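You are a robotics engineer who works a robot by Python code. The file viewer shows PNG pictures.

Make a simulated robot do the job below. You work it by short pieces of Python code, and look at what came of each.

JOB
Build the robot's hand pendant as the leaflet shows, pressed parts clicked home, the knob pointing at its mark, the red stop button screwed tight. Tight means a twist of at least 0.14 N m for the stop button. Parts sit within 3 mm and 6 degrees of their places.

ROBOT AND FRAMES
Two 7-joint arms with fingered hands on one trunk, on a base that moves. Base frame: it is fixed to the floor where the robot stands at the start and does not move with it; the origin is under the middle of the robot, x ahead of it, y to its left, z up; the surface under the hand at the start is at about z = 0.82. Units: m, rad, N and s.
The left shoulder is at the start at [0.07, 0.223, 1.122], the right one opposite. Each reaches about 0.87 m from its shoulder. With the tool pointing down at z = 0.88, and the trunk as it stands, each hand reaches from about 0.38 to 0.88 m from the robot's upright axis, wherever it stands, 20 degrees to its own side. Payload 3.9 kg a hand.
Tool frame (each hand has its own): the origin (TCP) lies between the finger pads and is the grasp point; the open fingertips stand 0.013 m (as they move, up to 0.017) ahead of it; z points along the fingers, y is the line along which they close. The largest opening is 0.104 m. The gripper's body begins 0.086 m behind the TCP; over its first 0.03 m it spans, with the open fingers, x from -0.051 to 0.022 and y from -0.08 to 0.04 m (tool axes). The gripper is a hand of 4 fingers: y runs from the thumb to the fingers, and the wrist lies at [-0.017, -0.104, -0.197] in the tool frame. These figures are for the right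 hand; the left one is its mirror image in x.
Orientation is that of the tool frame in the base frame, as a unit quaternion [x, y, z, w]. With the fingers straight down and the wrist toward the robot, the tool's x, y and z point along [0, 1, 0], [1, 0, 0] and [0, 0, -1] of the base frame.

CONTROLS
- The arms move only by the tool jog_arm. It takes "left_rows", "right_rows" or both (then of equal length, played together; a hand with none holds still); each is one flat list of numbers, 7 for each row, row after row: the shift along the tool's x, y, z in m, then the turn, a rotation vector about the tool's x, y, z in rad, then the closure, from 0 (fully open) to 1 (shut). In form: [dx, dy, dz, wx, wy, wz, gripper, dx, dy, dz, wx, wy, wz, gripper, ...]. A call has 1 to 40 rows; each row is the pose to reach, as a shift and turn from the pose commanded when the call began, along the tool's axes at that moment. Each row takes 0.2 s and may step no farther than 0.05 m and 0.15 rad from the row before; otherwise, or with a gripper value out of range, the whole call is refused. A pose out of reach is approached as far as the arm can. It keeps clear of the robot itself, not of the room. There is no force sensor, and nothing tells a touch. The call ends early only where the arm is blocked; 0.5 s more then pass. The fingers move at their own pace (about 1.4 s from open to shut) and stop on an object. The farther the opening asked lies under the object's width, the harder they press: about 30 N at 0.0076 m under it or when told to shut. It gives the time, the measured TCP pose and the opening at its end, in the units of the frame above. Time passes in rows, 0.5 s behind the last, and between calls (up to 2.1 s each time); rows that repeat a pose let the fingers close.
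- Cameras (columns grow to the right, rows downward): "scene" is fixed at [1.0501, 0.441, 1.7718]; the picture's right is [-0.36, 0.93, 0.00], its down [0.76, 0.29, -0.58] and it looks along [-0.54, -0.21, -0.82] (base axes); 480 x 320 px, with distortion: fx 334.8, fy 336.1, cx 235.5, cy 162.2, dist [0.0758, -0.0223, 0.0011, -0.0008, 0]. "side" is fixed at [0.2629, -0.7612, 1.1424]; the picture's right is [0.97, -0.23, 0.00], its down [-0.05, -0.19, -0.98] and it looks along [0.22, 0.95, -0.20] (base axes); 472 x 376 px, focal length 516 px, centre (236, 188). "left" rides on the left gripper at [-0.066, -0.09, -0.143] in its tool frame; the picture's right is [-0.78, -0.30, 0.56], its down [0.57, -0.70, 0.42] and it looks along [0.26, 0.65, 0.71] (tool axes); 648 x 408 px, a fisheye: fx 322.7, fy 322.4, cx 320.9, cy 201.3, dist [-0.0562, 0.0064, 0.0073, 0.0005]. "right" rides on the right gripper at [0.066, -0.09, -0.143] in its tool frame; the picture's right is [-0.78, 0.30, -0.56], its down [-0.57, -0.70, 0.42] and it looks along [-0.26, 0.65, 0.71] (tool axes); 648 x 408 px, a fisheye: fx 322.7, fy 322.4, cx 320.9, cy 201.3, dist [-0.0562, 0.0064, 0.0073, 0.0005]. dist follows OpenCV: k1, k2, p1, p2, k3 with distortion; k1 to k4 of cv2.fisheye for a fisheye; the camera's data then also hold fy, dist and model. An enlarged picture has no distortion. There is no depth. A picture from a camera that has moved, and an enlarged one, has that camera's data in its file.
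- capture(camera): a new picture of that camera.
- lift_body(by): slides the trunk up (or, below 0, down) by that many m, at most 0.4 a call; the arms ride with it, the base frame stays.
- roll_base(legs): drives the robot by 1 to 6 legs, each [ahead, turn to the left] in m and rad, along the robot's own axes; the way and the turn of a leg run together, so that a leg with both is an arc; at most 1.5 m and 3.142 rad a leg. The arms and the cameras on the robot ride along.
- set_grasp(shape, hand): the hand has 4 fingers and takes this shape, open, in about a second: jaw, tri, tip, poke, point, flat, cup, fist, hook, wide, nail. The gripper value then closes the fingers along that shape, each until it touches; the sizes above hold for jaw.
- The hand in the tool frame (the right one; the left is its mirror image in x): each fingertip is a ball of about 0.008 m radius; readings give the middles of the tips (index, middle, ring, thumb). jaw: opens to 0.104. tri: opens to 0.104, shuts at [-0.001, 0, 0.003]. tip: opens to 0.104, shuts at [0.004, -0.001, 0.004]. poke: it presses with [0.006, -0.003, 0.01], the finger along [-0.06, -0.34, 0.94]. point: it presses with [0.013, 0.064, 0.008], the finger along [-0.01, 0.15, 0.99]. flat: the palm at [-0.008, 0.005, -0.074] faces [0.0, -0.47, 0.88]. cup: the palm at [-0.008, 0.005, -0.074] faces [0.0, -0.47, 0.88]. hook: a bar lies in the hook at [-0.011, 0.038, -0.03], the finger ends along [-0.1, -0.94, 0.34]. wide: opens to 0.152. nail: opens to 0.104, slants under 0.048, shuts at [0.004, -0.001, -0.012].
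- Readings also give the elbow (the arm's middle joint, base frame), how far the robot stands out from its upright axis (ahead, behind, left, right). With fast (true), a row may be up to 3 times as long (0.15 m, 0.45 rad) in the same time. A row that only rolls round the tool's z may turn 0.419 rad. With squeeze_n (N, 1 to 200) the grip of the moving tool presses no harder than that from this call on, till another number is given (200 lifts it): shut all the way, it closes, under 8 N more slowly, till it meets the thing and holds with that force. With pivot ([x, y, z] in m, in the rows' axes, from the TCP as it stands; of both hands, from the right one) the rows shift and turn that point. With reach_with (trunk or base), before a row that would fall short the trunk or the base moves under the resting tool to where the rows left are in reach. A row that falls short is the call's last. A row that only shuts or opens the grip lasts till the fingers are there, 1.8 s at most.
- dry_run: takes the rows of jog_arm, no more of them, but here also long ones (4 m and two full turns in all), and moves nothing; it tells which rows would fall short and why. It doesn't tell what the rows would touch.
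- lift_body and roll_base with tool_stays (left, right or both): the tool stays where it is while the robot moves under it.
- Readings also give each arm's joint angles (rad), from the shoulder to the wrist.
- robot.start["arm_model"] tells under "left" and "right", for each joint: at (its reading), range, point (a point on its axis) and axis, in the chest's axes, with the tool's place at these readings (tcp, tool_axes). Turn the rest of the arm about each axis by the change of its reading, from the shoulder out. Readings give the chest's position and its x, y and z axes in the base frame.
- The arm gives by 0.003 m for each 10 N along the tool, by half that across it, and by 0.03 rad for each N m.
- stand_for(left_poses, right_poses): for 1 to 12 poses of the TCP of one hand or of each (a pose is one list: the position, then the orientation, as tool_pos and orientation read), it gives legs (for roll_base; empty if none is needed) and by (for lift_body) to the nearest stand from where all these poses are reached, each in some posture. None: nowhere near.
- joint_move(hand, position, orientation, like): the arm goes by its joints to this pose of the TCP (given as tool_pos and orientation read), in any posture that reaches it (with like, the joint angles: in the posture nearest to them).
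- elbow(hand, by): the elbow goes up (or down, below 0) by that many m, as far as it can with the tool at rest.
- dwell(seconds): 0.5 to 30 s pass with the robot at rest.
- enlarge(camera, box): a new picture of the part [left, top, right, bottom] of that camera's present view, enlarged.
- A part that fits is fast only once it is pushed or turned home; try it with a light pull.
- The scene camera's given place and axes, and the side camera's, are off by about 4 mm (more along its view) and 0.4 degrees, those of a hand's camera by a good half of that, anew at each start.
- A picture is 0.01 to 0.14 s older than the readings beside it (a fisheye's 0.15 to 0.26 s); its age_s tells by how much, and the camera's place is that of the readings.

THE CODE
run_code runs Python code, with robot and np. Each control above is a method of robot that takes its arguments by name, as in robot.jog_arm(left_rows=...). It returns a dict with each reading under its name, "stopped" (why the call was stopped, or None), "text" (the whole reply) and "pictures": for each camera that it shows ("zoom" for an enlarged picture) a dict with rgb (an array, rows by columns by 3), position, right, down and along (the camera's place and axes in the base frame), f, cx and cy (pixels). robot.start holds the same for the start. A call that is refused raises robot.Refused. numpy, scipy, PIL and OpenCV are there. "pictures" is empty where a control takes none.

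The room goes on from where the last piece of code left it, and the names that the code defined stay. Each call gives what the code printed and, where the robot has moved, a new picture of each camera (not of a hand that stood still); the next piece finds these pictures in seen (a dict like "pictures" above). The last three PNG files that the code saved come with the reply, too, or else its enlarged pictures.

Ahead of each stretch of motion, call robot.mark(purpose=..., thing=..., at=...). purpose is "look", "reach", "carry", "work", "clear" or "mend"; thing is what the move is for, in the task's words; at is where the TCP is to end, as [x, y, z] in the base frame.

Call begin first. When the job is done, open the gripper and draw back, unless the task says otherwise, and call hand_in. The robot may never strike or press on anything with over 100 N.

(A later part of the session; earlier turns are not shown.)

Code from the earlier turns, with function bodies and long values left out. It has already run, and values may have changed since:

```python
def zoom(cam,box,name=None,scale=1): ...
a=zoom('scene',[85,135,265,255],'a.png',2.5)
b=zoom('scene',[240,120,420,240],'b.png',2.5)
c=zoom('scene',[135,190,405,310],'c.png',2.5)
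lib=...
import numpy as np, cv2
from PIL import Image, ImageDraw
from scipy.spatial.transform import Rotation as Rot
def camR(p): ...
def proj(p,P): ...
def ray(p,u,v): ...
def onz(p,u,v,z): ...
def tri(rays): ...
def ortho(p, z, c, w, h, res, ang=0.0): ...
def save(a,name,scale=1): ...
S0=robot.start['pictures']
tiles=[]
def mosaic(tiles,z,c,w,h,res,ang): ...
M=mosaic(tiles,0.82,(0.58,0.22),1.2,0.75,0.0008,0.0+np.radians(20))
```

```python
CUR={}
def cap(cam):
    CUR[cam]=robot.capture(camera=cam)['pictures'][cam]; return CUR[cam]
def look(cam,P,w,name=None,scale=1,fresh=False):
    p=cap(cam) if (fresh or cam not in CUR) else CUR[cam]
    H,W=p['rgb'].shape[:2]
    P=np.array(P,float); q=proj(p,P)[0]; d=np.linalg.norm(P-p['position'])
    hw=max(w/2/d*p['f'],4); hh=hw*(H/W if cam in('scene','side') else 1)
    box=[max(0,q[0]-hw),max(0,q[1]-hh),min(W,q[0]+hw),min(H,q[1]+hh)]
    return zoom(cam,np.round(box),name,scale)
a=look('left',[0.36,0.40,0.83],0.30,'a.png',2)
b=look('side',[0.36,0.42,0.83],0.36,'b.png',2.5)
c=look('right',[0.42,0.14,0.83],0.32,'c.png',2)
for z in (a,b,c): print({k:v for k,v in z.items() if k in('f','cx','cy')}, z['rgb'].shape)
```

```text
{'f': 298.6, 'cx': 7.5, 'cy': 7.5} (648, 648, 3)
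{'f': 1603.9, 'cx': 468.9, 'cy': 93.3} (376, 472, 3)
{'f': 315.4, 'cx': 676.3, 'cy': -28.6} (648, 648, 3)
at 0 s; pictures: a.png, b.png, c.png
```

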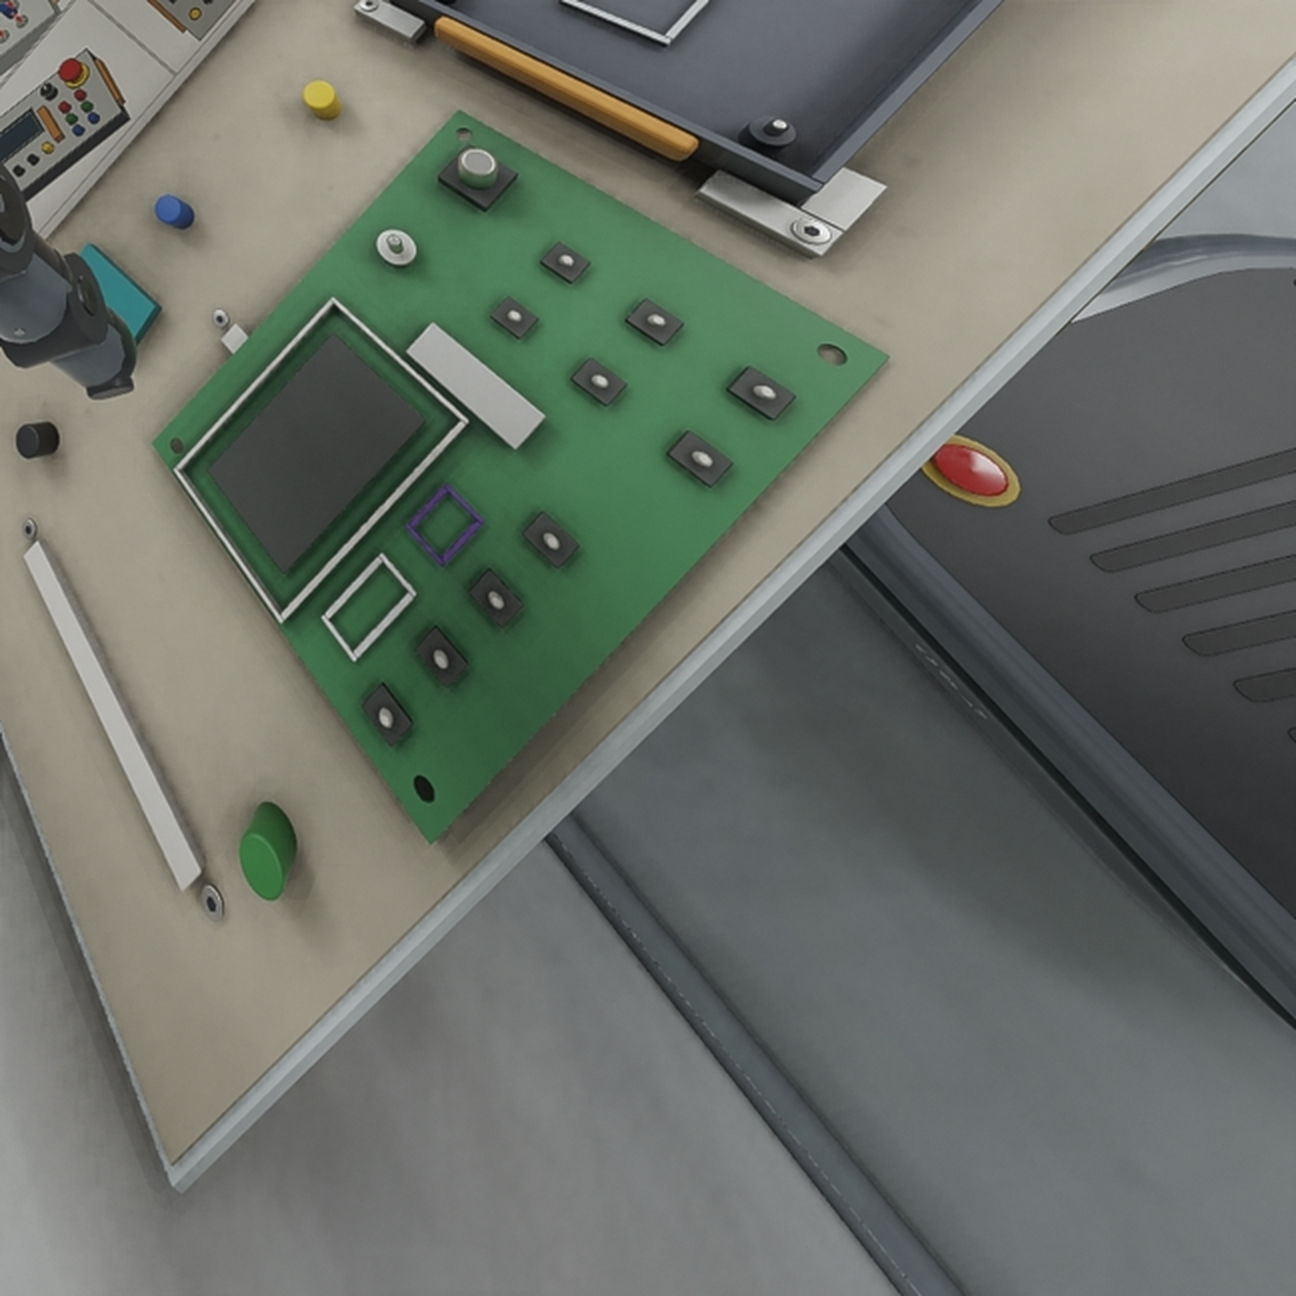

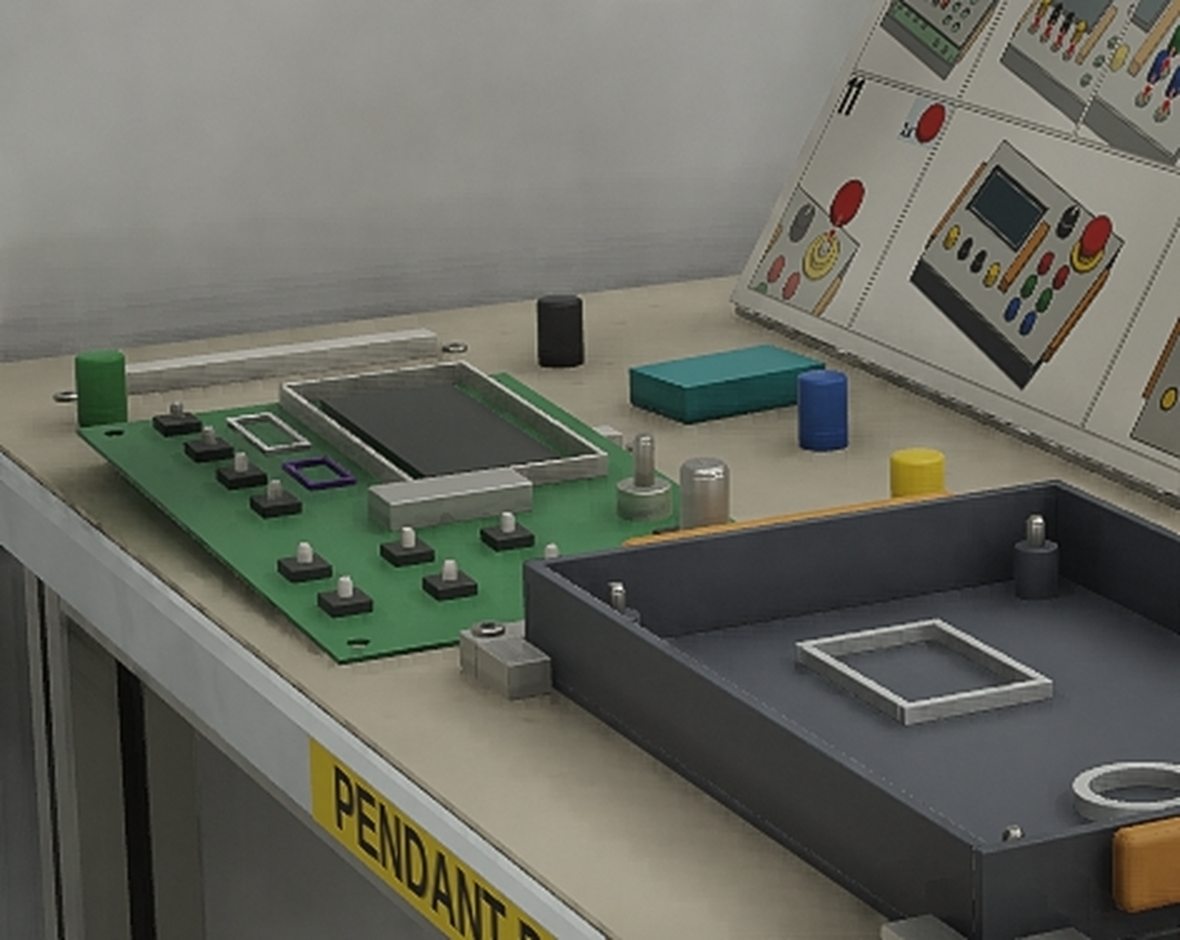

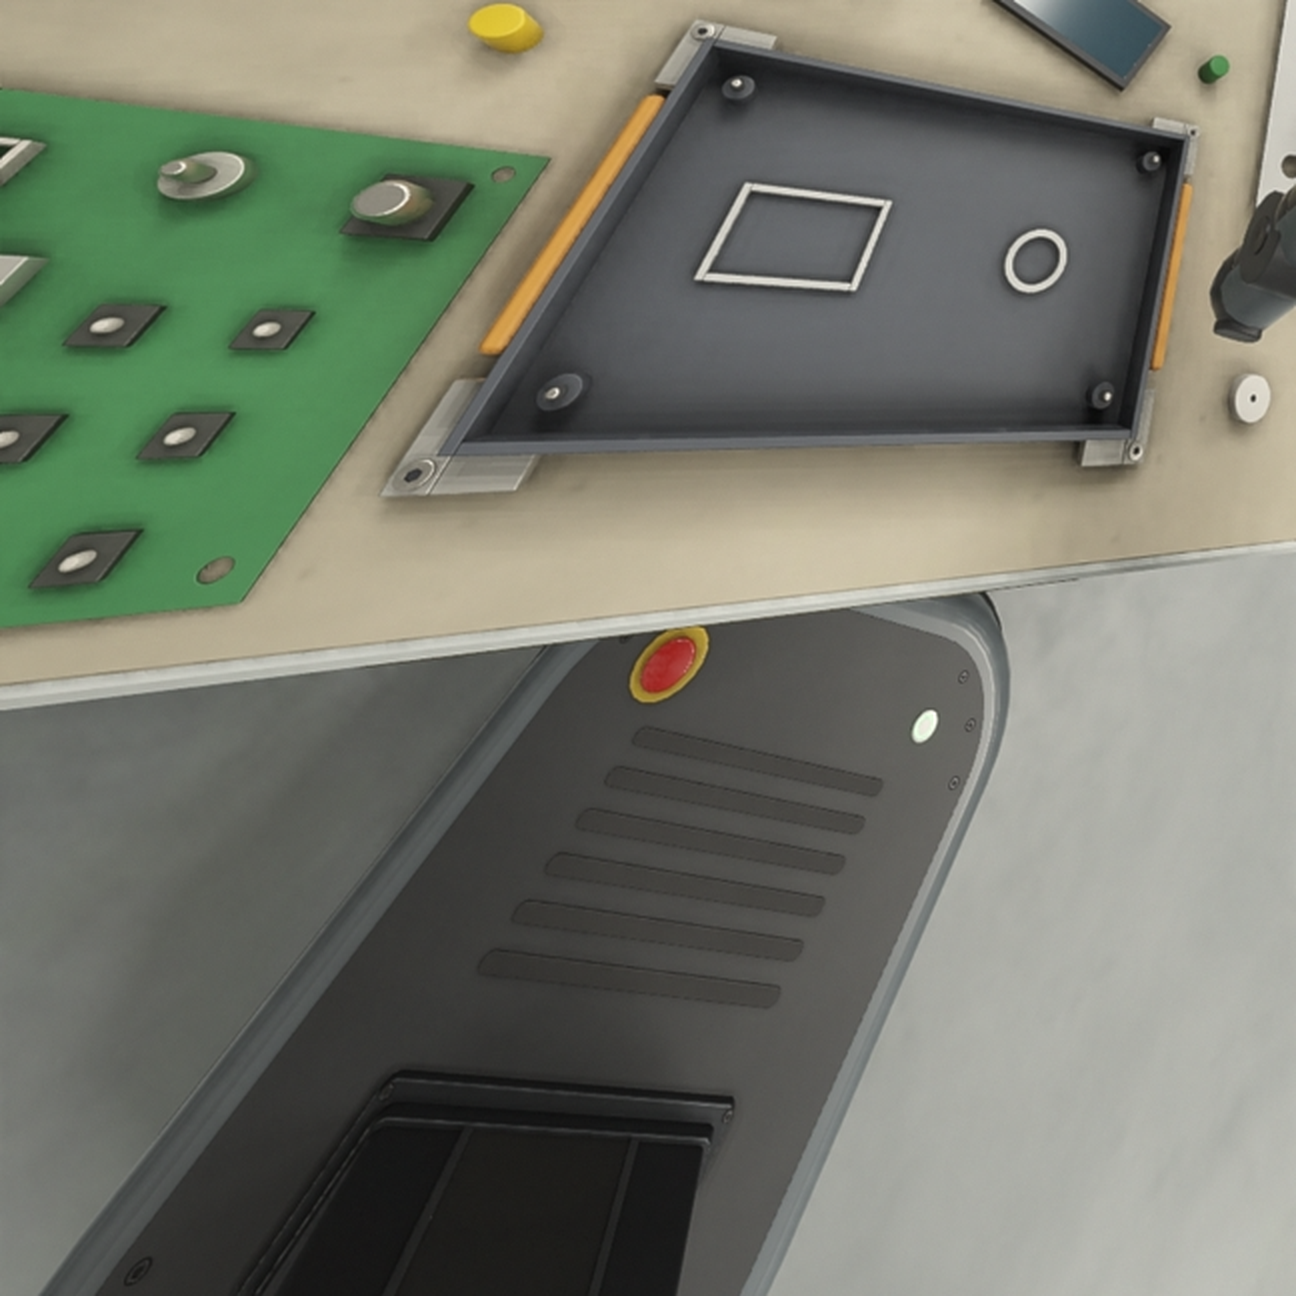

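```python
lib2 = r'''
CUR={}
def cap(cam):
    r=robot.capture(camera=cam); CUR[cam]=r['pictures'][cam]; return CUR[cam]
def zoomat(cam,P,w):
    p=CUR[cam] if cam in CUR else cap(cam)
    H,W=p['rgb'].shape[:2]
    P=np.array(P,float); d=P-p['position']; d/=np.linalg.norm(d)
    a=np.cross(d,[0.3,0.2,1]); a/=np.linalg.norm(a); b=np.cross(d,a)
    t=np.linspace(0,2*np.pi,16,endpoint=False)
    q=proj(p,P+w/2*(np.outer(np.cos(t),a)+np.outer(np.sin(t),b)))
    lo=np.floor(q.min(0)); hi=np.ceil(q.max(0))
    box=[max(0,lo[0]),max(0,lo[1]),min(W,hi[0]),min(H,hi[1])]
    z=robot.enlarge(camera=cam,box=[int(x) for x in box])['pictures']['zoom']
    z=dict(z); z['cam']=cam
    return z
def vview(p,P,w,size=600,up=(0,0,1)):
    P=np.array(P,float); o=np.array(p['position'],float); d=P-o; L=np.linalg.norm(d); d/=L
    r=np.cross(d,up); r/=np.linalg.norm(r); dn=np.cross(d,r)
    f=size*L/w
    uu,vv=np.meshgrid(np.arange(size)+.5-size/2,np.arange(size)+.5-size/2)
    X=o+(uu[...,None]*r+vv[...,None]*dn)/f+d
    q=proj(p,X.reshape(-1,3)).reshape(size,size,2).astype(np.float32)-0.5
    rgb=cv2.remap(p['rgb'],q[...,0],q[...,1],cv2.INTER_CUBIC,borderValue=(0,0,0))
    return dict(position=o,right=r,down=dn,along=d,f=f,cx=size/2,cy=size/2,rgb=rgb,cam=p.get('cam'))
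def grid(imgs,name,cols=None):
    imgs=[i['rgb'] if isinstance(i,dict) else i for i in imgs]
    n=len(imgs); cols=cols or (n if n<=2 else 2 if n<=4 else 3); rows=-(-n//cols)
    H=max(i.shape[0] for i in imgs); W=max(i.shape[1] for i in imgs)
    out=np.zeros((rows*H,cols*W,3),np.uint8)
    for k,i in enumerate(imgs): out[k//cols*H:k//cols*H+i.shape[0],k%cols*W:k%cols*W+i.shape[1]]=i
    Image.fromarray(out).save(name)
'''
open('lib2.py','w').write(lib2); exec(lib2)
for c in ('scene','side','left','right'): cap(c)
def mz(u,v,z=0.82):  # mosaic pixel -> point at height z
    a=np.radians(20); r=(u-750)*0.0008; up=(469-v)*0.0008
    P=np.array([0.58+up*np.cos(a)+r*np.sin(a),0.22+up*np.sin(a)-r*np.cos(a),0.82]); o=S0['scene']['position']
    return o+(P-o)*(z-o[2])/(P[2]-o[2])
Pb=mz(706,664,0.828); Pr=mz(845,668,0.828)
print(Pb,Pr)
V={}
for nm,P,w in (('bat',Pb,0.10),('ring',Pr,0.06)):
    V[nm]={c:zoomat(c,P,w*1.3) for c in CUR}
grid([vview(V['bat'][c],Pb,0.10,700) for c in CUR],'a.png')
grid([vview(V['ring'][c],Pr,0.06,700) for c in CUR],'b.png')
```

```text
[0.42665341 0.20175001 0.828     ] [0.46138464 0.09704921 0.828     ]
at 0 s; pictures: a.png, b.png
```

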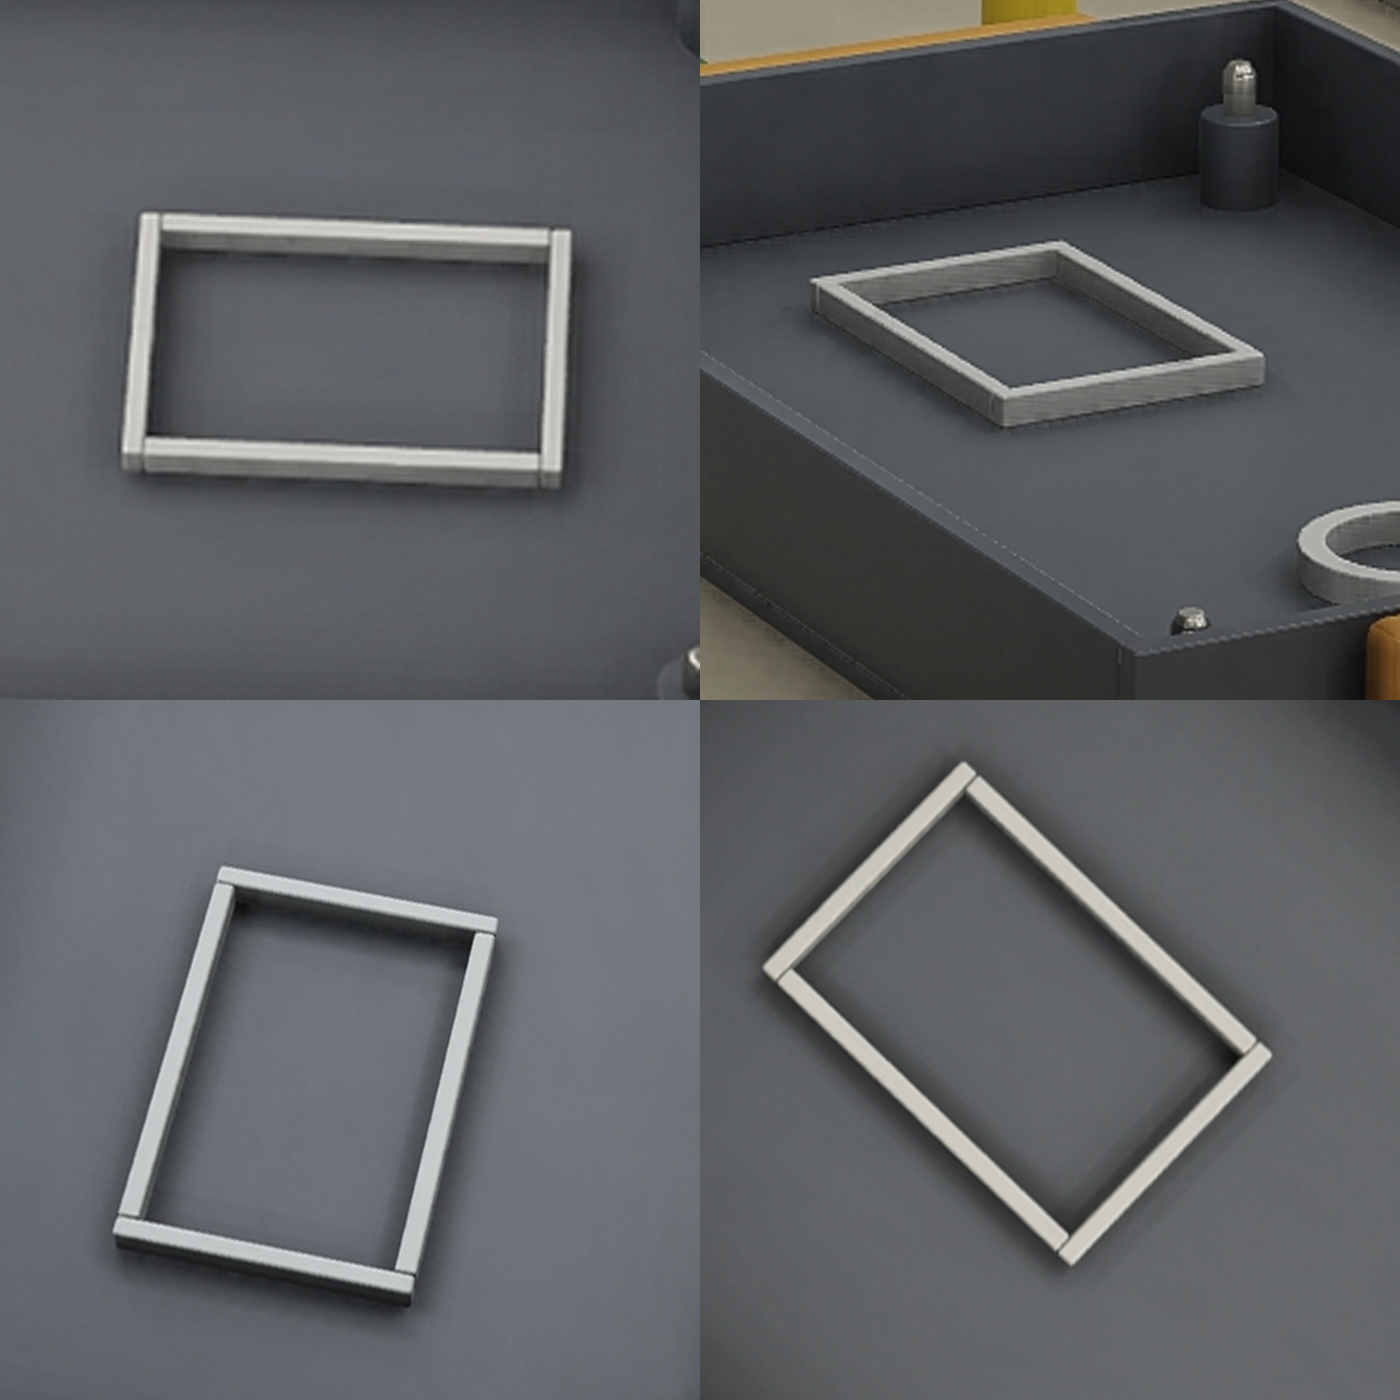

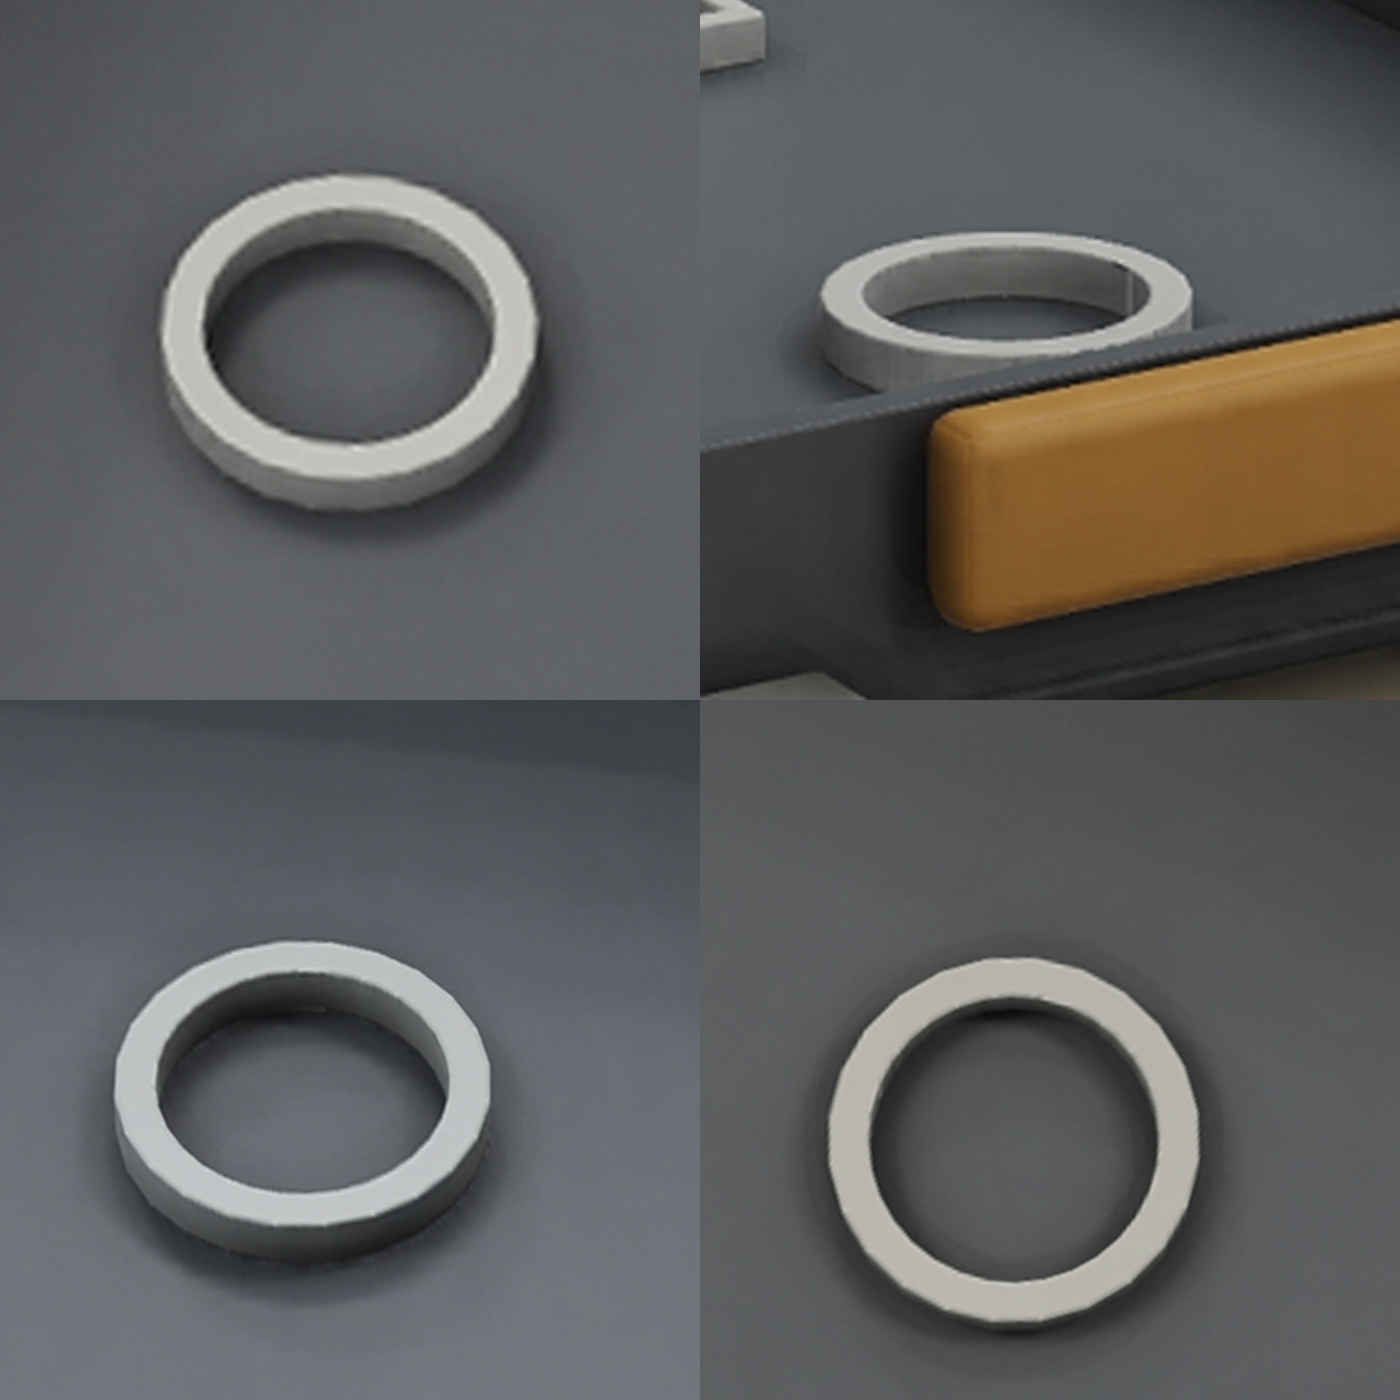

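```python
OBS=[]   # (feature, cam, posekey, origin, dir, camR at time)
POSEKEY={'scene':0,'side':0,'left':0,'right':0}
def addobs(name,v,u,vv,w=1.0):
    cam=v['cam']; o,d=ray(v,u,vv); Rc=v.get('Rc'); 
    if Rc is None: Rc=camR(CUR[cam])
    OBS.append(dict(n=name,cam=cam,key=v.get('key',POSEKEY[cam]),o=o,dc=Rc.T@d,Rc=Rc,w=w))
vb={c:vview(V['bat'][c],Pb,0.10,700) for c in CUR}; vr={c:vview(V['ring'][c],Pr,0.06,700) for c in CUR}
for c,uv in dict(scene=(350,327),side=(307,294),left=(302,383),right=(314,440)).items(): addobs('ring',vr[c],*uv)
for c,d in dict(scene=dict(NR=(141,213),NL=(572,231),FL=(561,470),FR=(123,451)),side=dict(NL=(111,279),FL=(361,240),FR=(565,354),NR=(303,399)),
   left=dict(FR=(221,166),NR=(499,219),NL=(415,590),FL=(113,532)),right=dict(FL=(265,61),FR=(572,354),NR=(371,566),NL=(62,268))).items():
    for k,uv in d.items(): addobs('bat'+k,vb[c],*uv)
def thumbs(feats,cams,w=0.04,size=320,name='a.png'):
    out={}; ims=[]
    for n,P in feats.items():
        for c in cams:
            try:
                q=proj(CUR[c],P)[0]; H,W=CUR[c]['rgb'].shape[:2]
                assert 0<q[0]<W and 0<q[1]<H
                v=vview(zoomat(c,P,w*1.4),P,w,size); out[n,c]=v; im=v['rgb'].copy()
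            except Exception as e:
                im=np.zeros((size,size,3),np.uint8)
            cv2.putText(im,n+' '+c,(4,14),0,0.45,(255,255,0),1); ims.append(im)
    grid(ims,name,len(cams)); return out
cams=['scene','side','left','right']
T1=thumbs(dict(buz=mz(1027,761,0.835),scFL=mz(611,554,0.831),scNL=mz(604,776,0.831),scFR=mz(947,565,0.831)),cams)
T2=thumbs(dict(blue=mz(401,550,0.844),collar=mz(1002,295,0.832),red1=mz(770,218,0.844),green=mz(962,511,0.844)),cams,w=0.05,name='b.png')
```

```text
at 0 s; pictures: a.png, b.png
```

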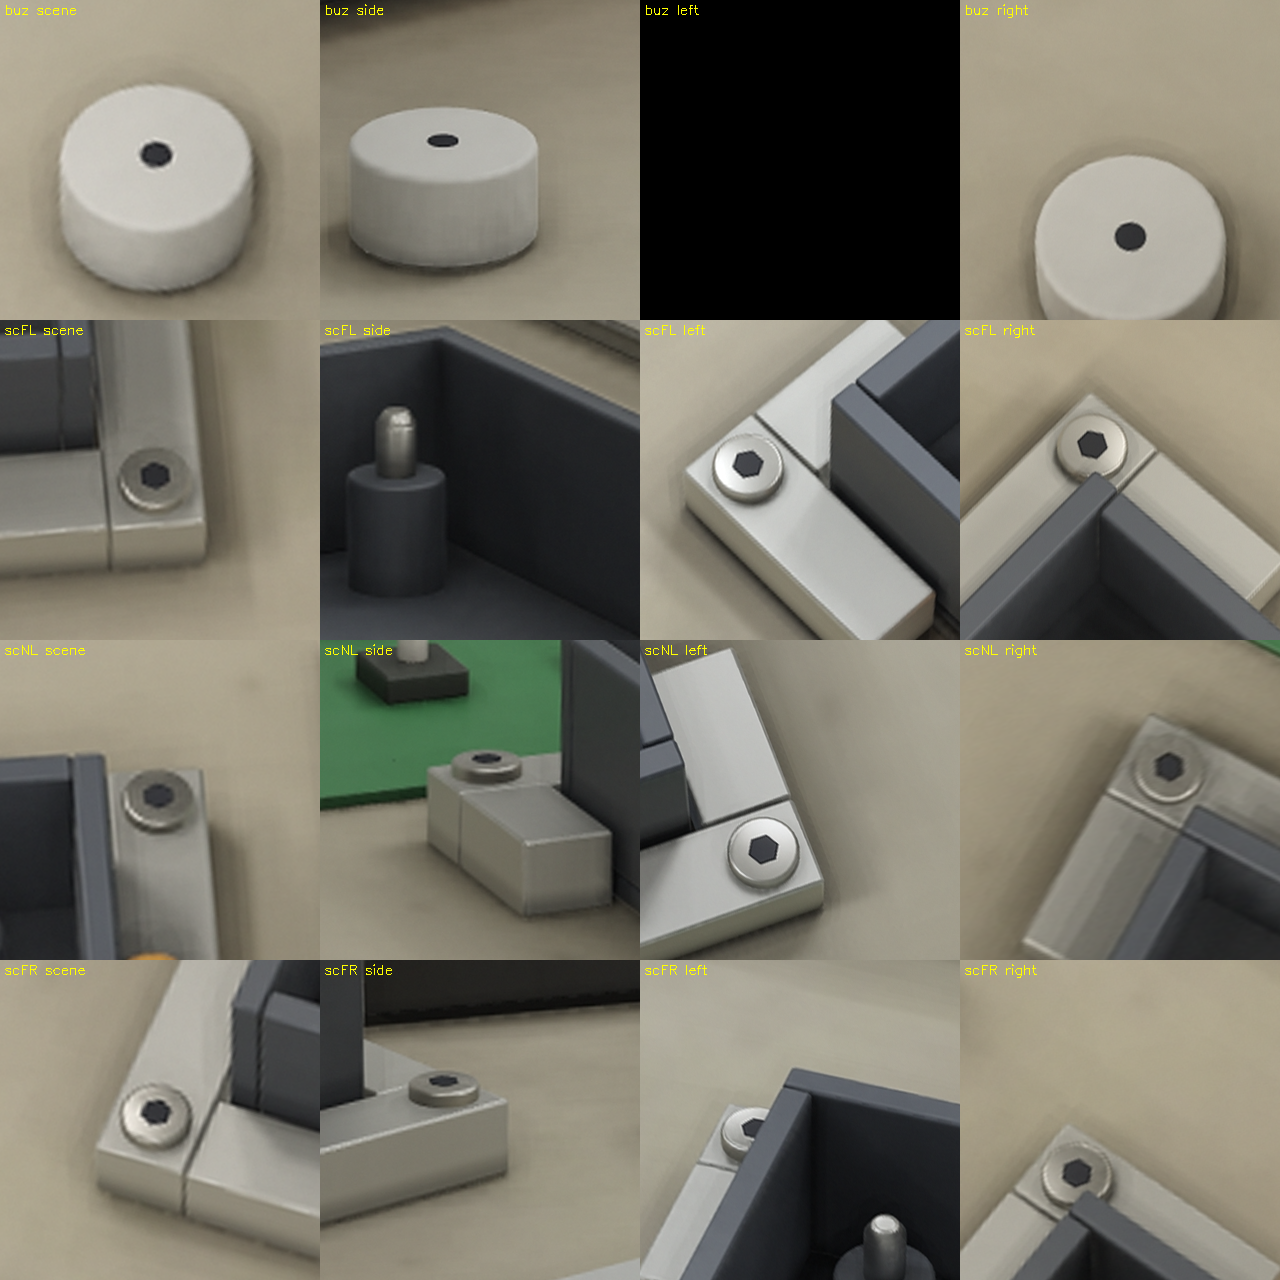

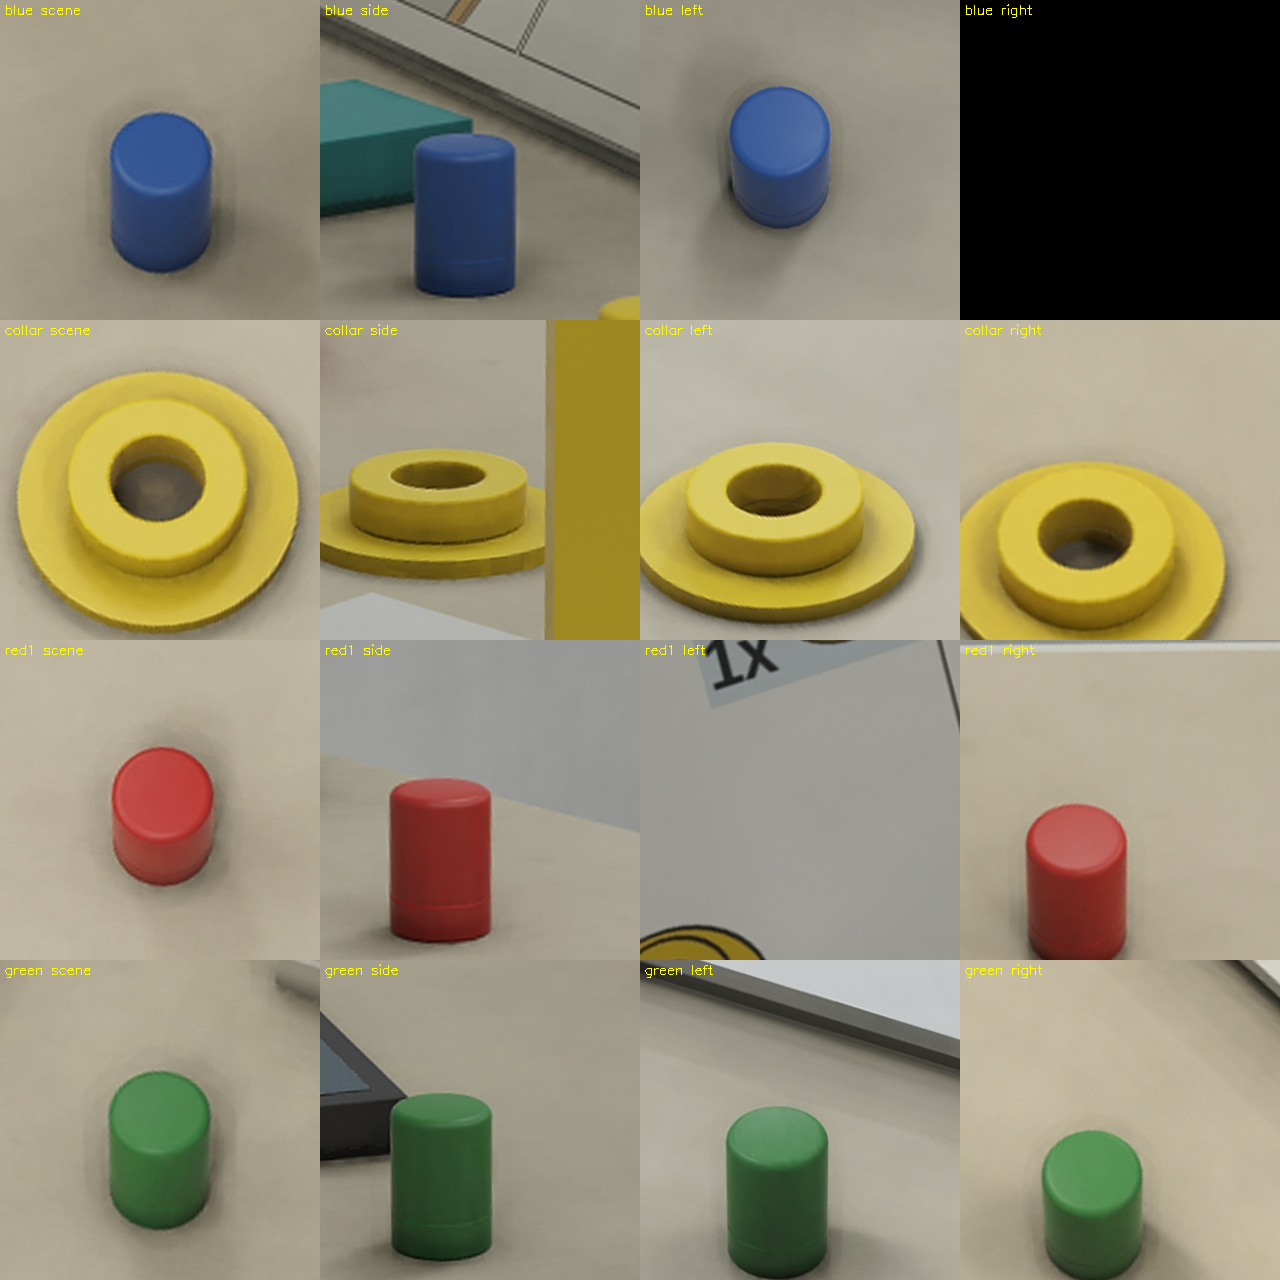

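```python
pk=dict(buz=dict(scene=(156,154),side=(123,140),right=(170,237)),scFL=dict(scene=(155,155),left=(108,144),right=(132,124)),
 scNL=dict(scene=(157,156),side=(167,119),left=(123,209),right=(209,127)),scFR=dict(scene=(155,152),side=(124,121),right=(116,213)),
 blue=dict(scene=(161,150),side=(145,145),left=(140,129)),collar=dict(scene=(157,158),side=(118,155),left=(134,170),right=(125,214)),
 red1=dict(scene=(163,151),side=(120,150),right=(116,195)),green=dict(scene=(159,150),side=(121,147),left=(137,176),right=(132,209)))
for n,d in pk.items():
    for c,uv in d.items(): addobs(n,{**T1,**T2}[n,c],*uv)
lib3=r'''
from scipy.optimize import least_squares
CAMS=['scene','side','left','right']
CORR={c:np.zeros(6) for c in CAMS}
PRI={'scene':[.004,.004,.008,.007,.007,.007],'side':[.004,.004,.008,.007,.007,.007],'left':[.0022,.0022,.004,.004,.004,.004],'right':[.0022,.0022,.004,.004,.004,.004]}
PTS={}
KEYC={}
def obsray(ob,corr=None,kc=None):
    c=(corr or CORR)[ob['cam']]
    o=ob['o']+ob['Rc']@c[:3]; d=ob['Rc']@(Rot.from_rotvec(c[3:]).as_matrix()@ob['dc'])
    k=(KEYC if kc is None else kc).get((ob['cam'],ob['key']))
    if k is not None: o=o+k[:3]; d=d+np.cross(k[3:],d)
    return o,d
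def BA(verbose=True,sk=(0.0003,0.0008),extra=None):
    names=sorted({o['n'] for o in OBS if sum(q['n']==o['n'] for q in OBS)>1})
    obs=[o for o in OBS if o['n'] in names]
    keys=sorted({(o['cam'],o['key']) for o in obs if o['cam'] in('left','right')})
    X0=np.array([tri([obsray(o) for o in obs if o['n']==n])[0] for n in names])
    idx=np.array([names.index(o['n']) for o in obs]); ci=np.array([CAMS.index(o['cam']) for o in obs])
    ki=np.array([keys.index((o['cam'],o['key'])) if (o['cam'],o['key']) in keys else len(keys) for o in obs])
    O=np.array([o['o'] for o in obs]); RC=np.array([o['Rc'] for o in obs]); DC=np.array([o['dc'] for o in obs]); Wt=np.array([o['w'] for o in obs])
    pri=np.array([PRI[c] for c in CAMS]); sks=np.array([sk[0]]*3+[sk[1]]*3); nk=len(keys)
    def un(x): return x[:24].reshape(4,6)*pri,x[24:24+6*nk].reshape(-1,6)*sks,X0+x[24+6*nk:].reshape(-1,3)*1e-3
    def err(x):
        C,K,X=un(x); K=np.vstack([K,np.zeros(6)])
        o=O+np.einsum('nij,nj->ni',RC,C[ci,:3])+K[ki,:3]
        d=np.einsum('nij,nj->ni',RC,Rot.from_rotvec(C[ci,3:]).apply(DC)); d=d+np.cross(K[ki,3:],d)
        return np.cross(X[idx]-o,d)
    def f(x):
        e=err(x)/0.0002*Wt[:,None]; n=np.linalg.norm(e,axis=1,keepdims=True)
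        e=e/np.sqrt(np.sqrt(1+(n/3)**2))
        C,K,X=un(x)
        ex=extra(dict(zip(names,X)),dict(zip(CAMS,C))) if extra else []
        return np.r_[e.ravel(),x[:24+6*nk],ex]
    s=least_squares(f,np.zeros(24+6*nk+3*len(names)))
    C,K,X=un(s.x)
    for c,v in zip(CAMS,C): CORR[c]=v
    KEYC.clear(); KEYC.update(dict(zip(keys,K))); PTS.update(dict(zip(names,X)))
    e=np.linalg.norm(err(s.x),axis=1)*1e3
    cov=np.linalg.inv(s.jac.T@s.jac); sd=np.sqrt(np.diag(cov))
    if verbose:
        for i,c in enumerate(CAMS): print(c,np.round(C[i]*1e3,2),'sd',np.round(sd[6*i:6*i+6]*pri[i]*1e3,2))
        print('rms mm',np.sqrt((e**2).mean()).round(3),'worst',[(obs[i]['n'],obs[i]['cam'],obs[i]['key'],e[i].round(2)) for i in np.argsort(-e)[:4]])
    return names
def fix(p,cam=None):
    cam=cam or p['cam']; c=CORR[cam]; Rc=p.get('Rc')
    if Rc is None: Rc=camR(p)
    D=Rc@Rot.from_rotvec(c[3:]).as_matrix()@Rc.T
    q=dict(p); q['position']=np.array(p['position'])+Rc@c[:3]
    k=KEYC.get((cam,p.get('key')))
    if k is not None: q['position']=q['position']+k[:3]; D=Rot.from_rotvec(k[3:]).as_matrix()@D
    for a in('right','down','along'): q[a]=D@np.array(p[a])
    q['fixed']=True
    return q
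'''
open('lib3.py','w').write(lib3); exec(lib3)
np.set_printoptions(suppress=True,precision=4,linewidth=160)
for n in BA(): print(n,PTS[n])
```

```text
scene [ 1.26  1.9   7.67 -0.16  4.63  1.85] sd [2.46 2.93 4.59 2.51 2.28 2.35]
side [1.09 1.6  1.26 1.12 0.17 0.84] sd [2.53 2.8  5.25 2.21 2.16 2.41]
left [ 0.25  0.76 -0.39 -2.67  2.08  0.07] sd [1.67 1.67 2.23 2.47 2.7  2.22]
right [ 1.46 -0.67 -2.69  3.05  3.87  2.04] sd [1.63 1.54 2.04 2.41 2.63 2.23]
rms mm 0.131 worst [('batNL', 'left', 0, np.float64(0.49)), ('batNL', 'scene', 0, np.float64(0.34)), ('batFL', 'side', 0, np.float64(0.3)), ('batFL', 'right', 0, np.float64(0.23))]
batFL [0.4371 0.2444 0.8307]
batFR [0.4559 0.1859 0.8305]
batNL [0.3975 0.2314 0.8307]
batNR [0.4163 0.173  0.8302]
blue [0.4391 0.4648 0.8452]
buz [ 0.4443 -0.0521  0.8342]
collar [0.7799 0.0886 0.8312]
green [0.6148 0.0654 0.8441]
red1 [0.7775 0.2826 0.8446]
ring [0.4603 0.1045 0.8303]
scFL [0.4857 0.3085 0.8339]
scFR [0.5665 0.0579 0.8333]
scNL [0.3206 0.2552 0.8339]
at 0 s; pictures: none, as the robot has not moved
```

```python
def level(X,C):
    r=[]
    for g,s in ((['batFL','batFR','batNL','batNR','ring'],.0003),(['blue','green','red1'],.0002),(['scFL','scFR','scNL','scNR'],.0001)):
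        g=[n for n in g if n in X]; m=np.mean([X[n][2] for n in g]); r+=[(X[n][2]-m)/s for n in g]
    return r
BA(extra=level)
for n in PTS: print(n,PTS[n])
lib4=r'''
from scipy.spatial import ConvexHull
from scipy.ndimage import map_coordinates, gaussian_filter
def zf(cam,P,w):
    z=zoomat(cam,P,w); z['key']=POSEKEY[cam]; z['Rc']=camR(z); return z
def vf(cam,P,w,size=500,up=(0,0,1)):
    # raw zoom -> corrected, re-aimed view
    z=zf(cam,P,w*1.42); v=vview(fix(z),P,w,size,up); v['raw']=z; v['cam']=cam; v['aim']=(np.array(P,float),w,size,up); return v
def refresh(v):
    P,w,size,up=v['aim']; q=vview(fix(v['raw']),P,w,size,up); q['raw']=v['raw']; q['aim']=v['aim']; q['cam']=v['cam']; return q
def obs_v(name,v,u,vv,w=1.0):
    # a pick in a corrected view -> raw observation
    o,d=ray(v,u,vv); z=v['raw']; q=proj(fix(z),o+d)[0]; o,d=ray(z,*q)
    OBS[:]=[b for b in OBS if not(b['n']==name and b['cam']==z['cam'] and b['key']==z['key'])]
    OBS.append(dict(n=name,cam=z['cam'],key=z['key'],o=o,dc=z['Rc'].T@d,Rc=z['Rc'],w=w))
def Rz(a): return Rot.from_rotvec([0,0,a]).as_matrix()
def circ(r,z=0,c=(0,0),n=48):
    t=np.linspace(0,2*np.pi,n,endpoint=False); return np.stack([c[0]+r*np.cos(t),c[1]+r*np.sin(t),np.full(n,z)],1)
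def rect(lx,ly,z=0,c=(0,0)):
    return np.array([[c[0]+sx*lx/2,c[1]+sy*ly/2,z] for sx,sy in((1,1),(-1,1),(-1,-1),(1,-1))])
def cyl(r,z0,z1,b=0.0005,c=(0,0)): return dict(k='hull',V=np.vstack([circ(r-b,z0+b,c),circ(r-b,z1-b,c)]),r=b)
def box(lx,ly,z0,z1,b=0.0003,c=(0,0)): return dict(k='hull',V=np.vstack([rect(lx-2*b,ly-2*b,z0+b,c),rect(lx-2*b,ly-2*b,z1-b,c)]),r=b)
def loop(V,**kw): return dict(k='loop',V=np.array(V,float),r=0,**kw)
def line(*V,**kw): return dict(k='line',V=np.array(V,float),r=0,**kw)
def place(prims,pos,R):
    return [dict(q,V=q['V']@np.array(R).T+np.array(pos)) for q in prims]
def samples(v,prims,step=4):
    out=[]
    for k,q in enumerate(prims):
        if 'cams' in q and v['cam'] not in q['cams']: continue
        uv=proj(v,q['V']); n=len(uv)
        if q['k']=='hull': h=list(ConvexHull(uv).vertices); E=list(zip(h,h[1:]+h[:1]))
        elif q['k']=='loop': E=[(i,(i+1)%n) for i in range(n)]
        else: E=[(i,i+1) for i in range(n-1)]
        cen=uv.mean(0)
        for i,j in E:
            d=uv[j]-uv[i]; L=np.linalg.norm(d)
            if L<1e-6: continue
            nn=np.array([d[1],-d[0]])/L
            if nn@((uv[i]+uv[j])/2-cen)<0: nn=-nn
            m=max(1,int(round(L/step)))
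            for t in (np.arange(m)+.5)/m: out.append((k,i,j,t,nn[0],nn[1]))
    return np.array(out)
def spos(v,prims,S):
    off=np.cumsum([0]+[len(q['V']) for q in prims]); V=np.vstack([q['V'] for q in prims]); rr=np.array([q['r'] for q in prims])
    k=S[:,0].astype(int); P=V[off[k]+S[:,1].astype(int)]*(1-S[:,3:4])+V[off[k]+S[:,2].astype(int)]*S[:,3:4]
    dep=(P-v['position'])@v['along']
    return proj(v,P)+S[:,4:6]*(rr[k]*v['f']/dep)[:,None],P,dep/v['f']
def efit(views,model,p0,free,search=(0.002,0.001,0.0005),thr=4.,prior=None,chan=None,keep=None,verbose=True):
    p=dict(p0); G=[]
    for v in views:
        im=v['rgb'].astype(np.float32)
        if chan is not None: im=chan(im)
        if im.ndim==2: im=im[...,None]
        G.append(gaussian_filter(im,(1.2,1.2,0)))
    for sr in search:
        data=[]; pr=model(p)
        for v,g in zip(views,G):
            S=samples(v,pr); x,P,mpp=spos(v,pr,S); R=max(2.,sr/mpp.mean()); t=np.arange(-R-1,R+1.01,0.5)
            H,W=g.shape[:2]; ok=(x[:,0]>R+2)&(x[:,0]<W-R-2)&(x[:,1]>R+2)&(x[:,1]<H-R-2)
            xs=x[:,None,:]+t[None,:,None]*S[:,None,4:6]-0.5
            prof=np.stack([map_coordinates(g[...,c],[xs[...,1],xs[...,0]],order=1,mode='nearest') for c in range(g.shape[2])],-1)
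            dif=prof[:,2:]-prof[:,:-2]; tt=t[1:-1]
            gm=np.linalg.norm(dif,axis=2)
            pol=np.array([q.get('pol',0) for q in pr])[S[:,0].astype(int)]   # +1: brighter inside
            sg=-dif.mean(2)*pol[:,None]; gm=np.where((pol[:,None]!=0)&(sg<0),0,gm)
            b=np.argmax(gm*np.exp(-0.5*(tt/(R*1.2))**2),1); ok&=(b>0)&(b<len(tt)-1); b=np.clip(b,1,len(tt)-2); ar=np.arange(len(b))
            g0,g1,g2=gm[ar,b-1],gm[ar,b],gm[ar,b+1]; ok&=g1>thr
            den=g0-2*g1+g2; sub=np.where(den<-1e-6,0.5*(g0-g2)/np.minimum(den,-1e-6),0).clip(-1,1)
            y=x+(tt[b]+sub*0.5)[:,None]*S[:,4:6]
            blk=v['rgb'][np.clip(y[:,1].astype(int),0,H-1),np.clip(y[:,0].astype(int),0,W-1)].sum(1)==0; ok&=~blk
            if keep is not None: ok&=keep(v,y,S,P)
            data.append((v,S[ok],y[ok]))
        sc={k:(0.02 if k[0]=='r' and k[1:2] in('x','y','z') else 0.001) for k in free}
        def f(x):
            q=dict(p); q.update({k:p[k]+x[i]*sc[k] for i,k in enumerate(free)}); pr=model(q); r=[]
            for v,S,y in data:
                if len(S): xx,_,mpp=spos(v,pr,S); r.append(((xx-y)*S[:,4:6]).sum(1)*mpp*1e3)
            r=np.concatenate(r); s0=max(sr*1e3/4,0.12); r=r/np.sqrt(1+(r/s0)**2)*1.0
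            pp=[(q[k]-p0[k])/s*0.5 for k,s in (prior or {}).items()]
            return np.r_[r,pp,x*0.02]
        s=least_squares(f,np.zeros(len(free)))
        p.update({k:p[k]+s.x[i]*sc[k] for i,k in enumerate(free)})
    pr=model(p); st=[]
    for v,S,y in data:
        if len(S):
            xx,_,mpp=spos(v,pr,S); e=((xx-y)*S[:,4:6]).sum(1)*mpp*1e3; st.append('%s n=%d med=%.2f'%(v['cam'],len(e),np.median(abs(e))))
        v['_y']=y
    if verbose: print({k:round(float(p[k]),4) for k in free},st)
    return p
def draw(v,prims,col=(255,0,255),pts=False,im=None):
    im=v['rgb'].copy() if im is None else im; S=samples(v,prims,5)
    if len(S):
        for x in spos(v,prims,S)[0]:
            if abs(x).max()<5000: cv2.circle(im,(int((x[0]-.5)*16),int((x[1]-.5)*16)),12,col,-1,cv2.LINE_AA,4)
    if pts:
        for x in v.get('_y',[]): im[min(int(x[1]),im.shape[0]-1),min(int(x[0]),im.shape[1]-1)]=(0,255,0)
    return im
def RR(p): return Rot.from_rotvec([p.get('rx',0),p.get('ry',0),0]).as_matrix()@Rz(p.get('rz',0))
def at(p,prims): return place(prims,[p['x'],p['y'],p['z']],RR(p))
'''
open('lib4.py','w').write(lib4); exec(lib4)
d=PTS['scFL']-PTS['scNL']; e=PTS['scFL']-PTS['scFR']
print(np.degrees(np.arctan2(d[1],d[0])),np.linalg.norm(d),np.degrees(np.arctan2(e[1],e[0]))-90,np.linalg.norm(e))
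TC=(PTS['scNL']+PTS['scFR'])/2; TA=np.arctan2(e[1],e[0])-np.pi/2; print(TC,TA)
def T2W(a,b,z): return np.r_[TC[:2]+(Rz(TA)@[a,b,0])[:2],z]
def W2T(P): P=np.array(P,float); return np.r_[(Rz(-TA)@np.r_[P[:2]-TC[:2],0])[:2],P[2]]
for n in PTS: print(n,W2T(PTS[n]))
VP={}
ims=[]
for n,(a,b) in dict(FL=(0.06,0.108),FR=(0.06,-0.108),NL=(-0.06,0.108),NR=(-0.06,-0.108)).items():
    for c in CAMS:
        VP[n,c]=vf(c,T2W(a+np.sign(a)*.005,b+np.sign(b)*.005,0.845),0.055,340); ims.append(VP[n,c])
grid(ims,'a.png',4)
```

```text
scene [2.11 2.46 7.41 0.03 3.03 3.39] sd [2.32 2.62 4.55 1.67 1.68 1.8 ]
side [ 1.07  0.05  0.23 -0.88  0.69 -0.25] sd [2.52 2.32 5.15 1.02 2.04 0.91]
left [ 0.63  0.88  0.14 -1.51  3.13 -1.12] sd [1.63 1.67 2.12 1.66 2.3  1.88]
right [ 1.56 -0.62 -2.45  2.83  5.45  1.24] sd [1.62 1.54 2.01 1.84 2.02 1.93]
rms mm 0.133 worst [('batNL', 'left', 0, np.float64(0.51)), ('batNL', 'scene', 0, np.float64(0.33)), ('batFL', 'side', 0, np.float64(0.31)), ('batFL', 'right', 0, np.float64(0.23))]
batFL [0.4375 0.2435 0.8301]
batFR [0.4564 0.185  0.8301]
batNL [0.3979 0.2306 0.8301]
batNR [0.4167 0.172  0.8299]
blue [0.4396 0.4641 0.8442]
buz [ 0.4447 -0.0531  0.8343]
collar [0.7805 0.0875 0.8312]
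green [0.6152 0.0644 0.8441]
red1 [0.7781 0.2817 0.8442]
ring [0.4607 0.1035 0.8301]
scFL [0.4862 0.3077 0.8332]
scFR [0.567  0.0569 0.8332]
scNL [0.3209 0.2544 0.8332]
17.87055208322273 0.17366698204103725 17.846209784703817 0.26348025977891304
[0.444  0.1556 0.8332] 0.31147511974470987
batFL [0.0208 0.0856 0.8301]
batFR [0.0208 0.0242 0.8301]
batNL [-0.0209  0.0854  0.8301]
batNR [-0.0209  0.024   0.8299]
blue [0.0904 0.295  0.8442]
buz [-0.0633 -0.1989  0.8343]
collar [ 0.2995 -0.168   0.8312]
green [ 0.1351 -0.1393  0.8441]
red1 [0.3567 0.0176 0.8442]
ring [ 0.     -0.0547  0.8301]
scFL [0.0868 0.1318 0.8332]
scFR [ 0.0868 -0.1317  0.8332]
scNL [-0.0868  0.1317  0.8332]
at 0 s; pictures: a.png
```

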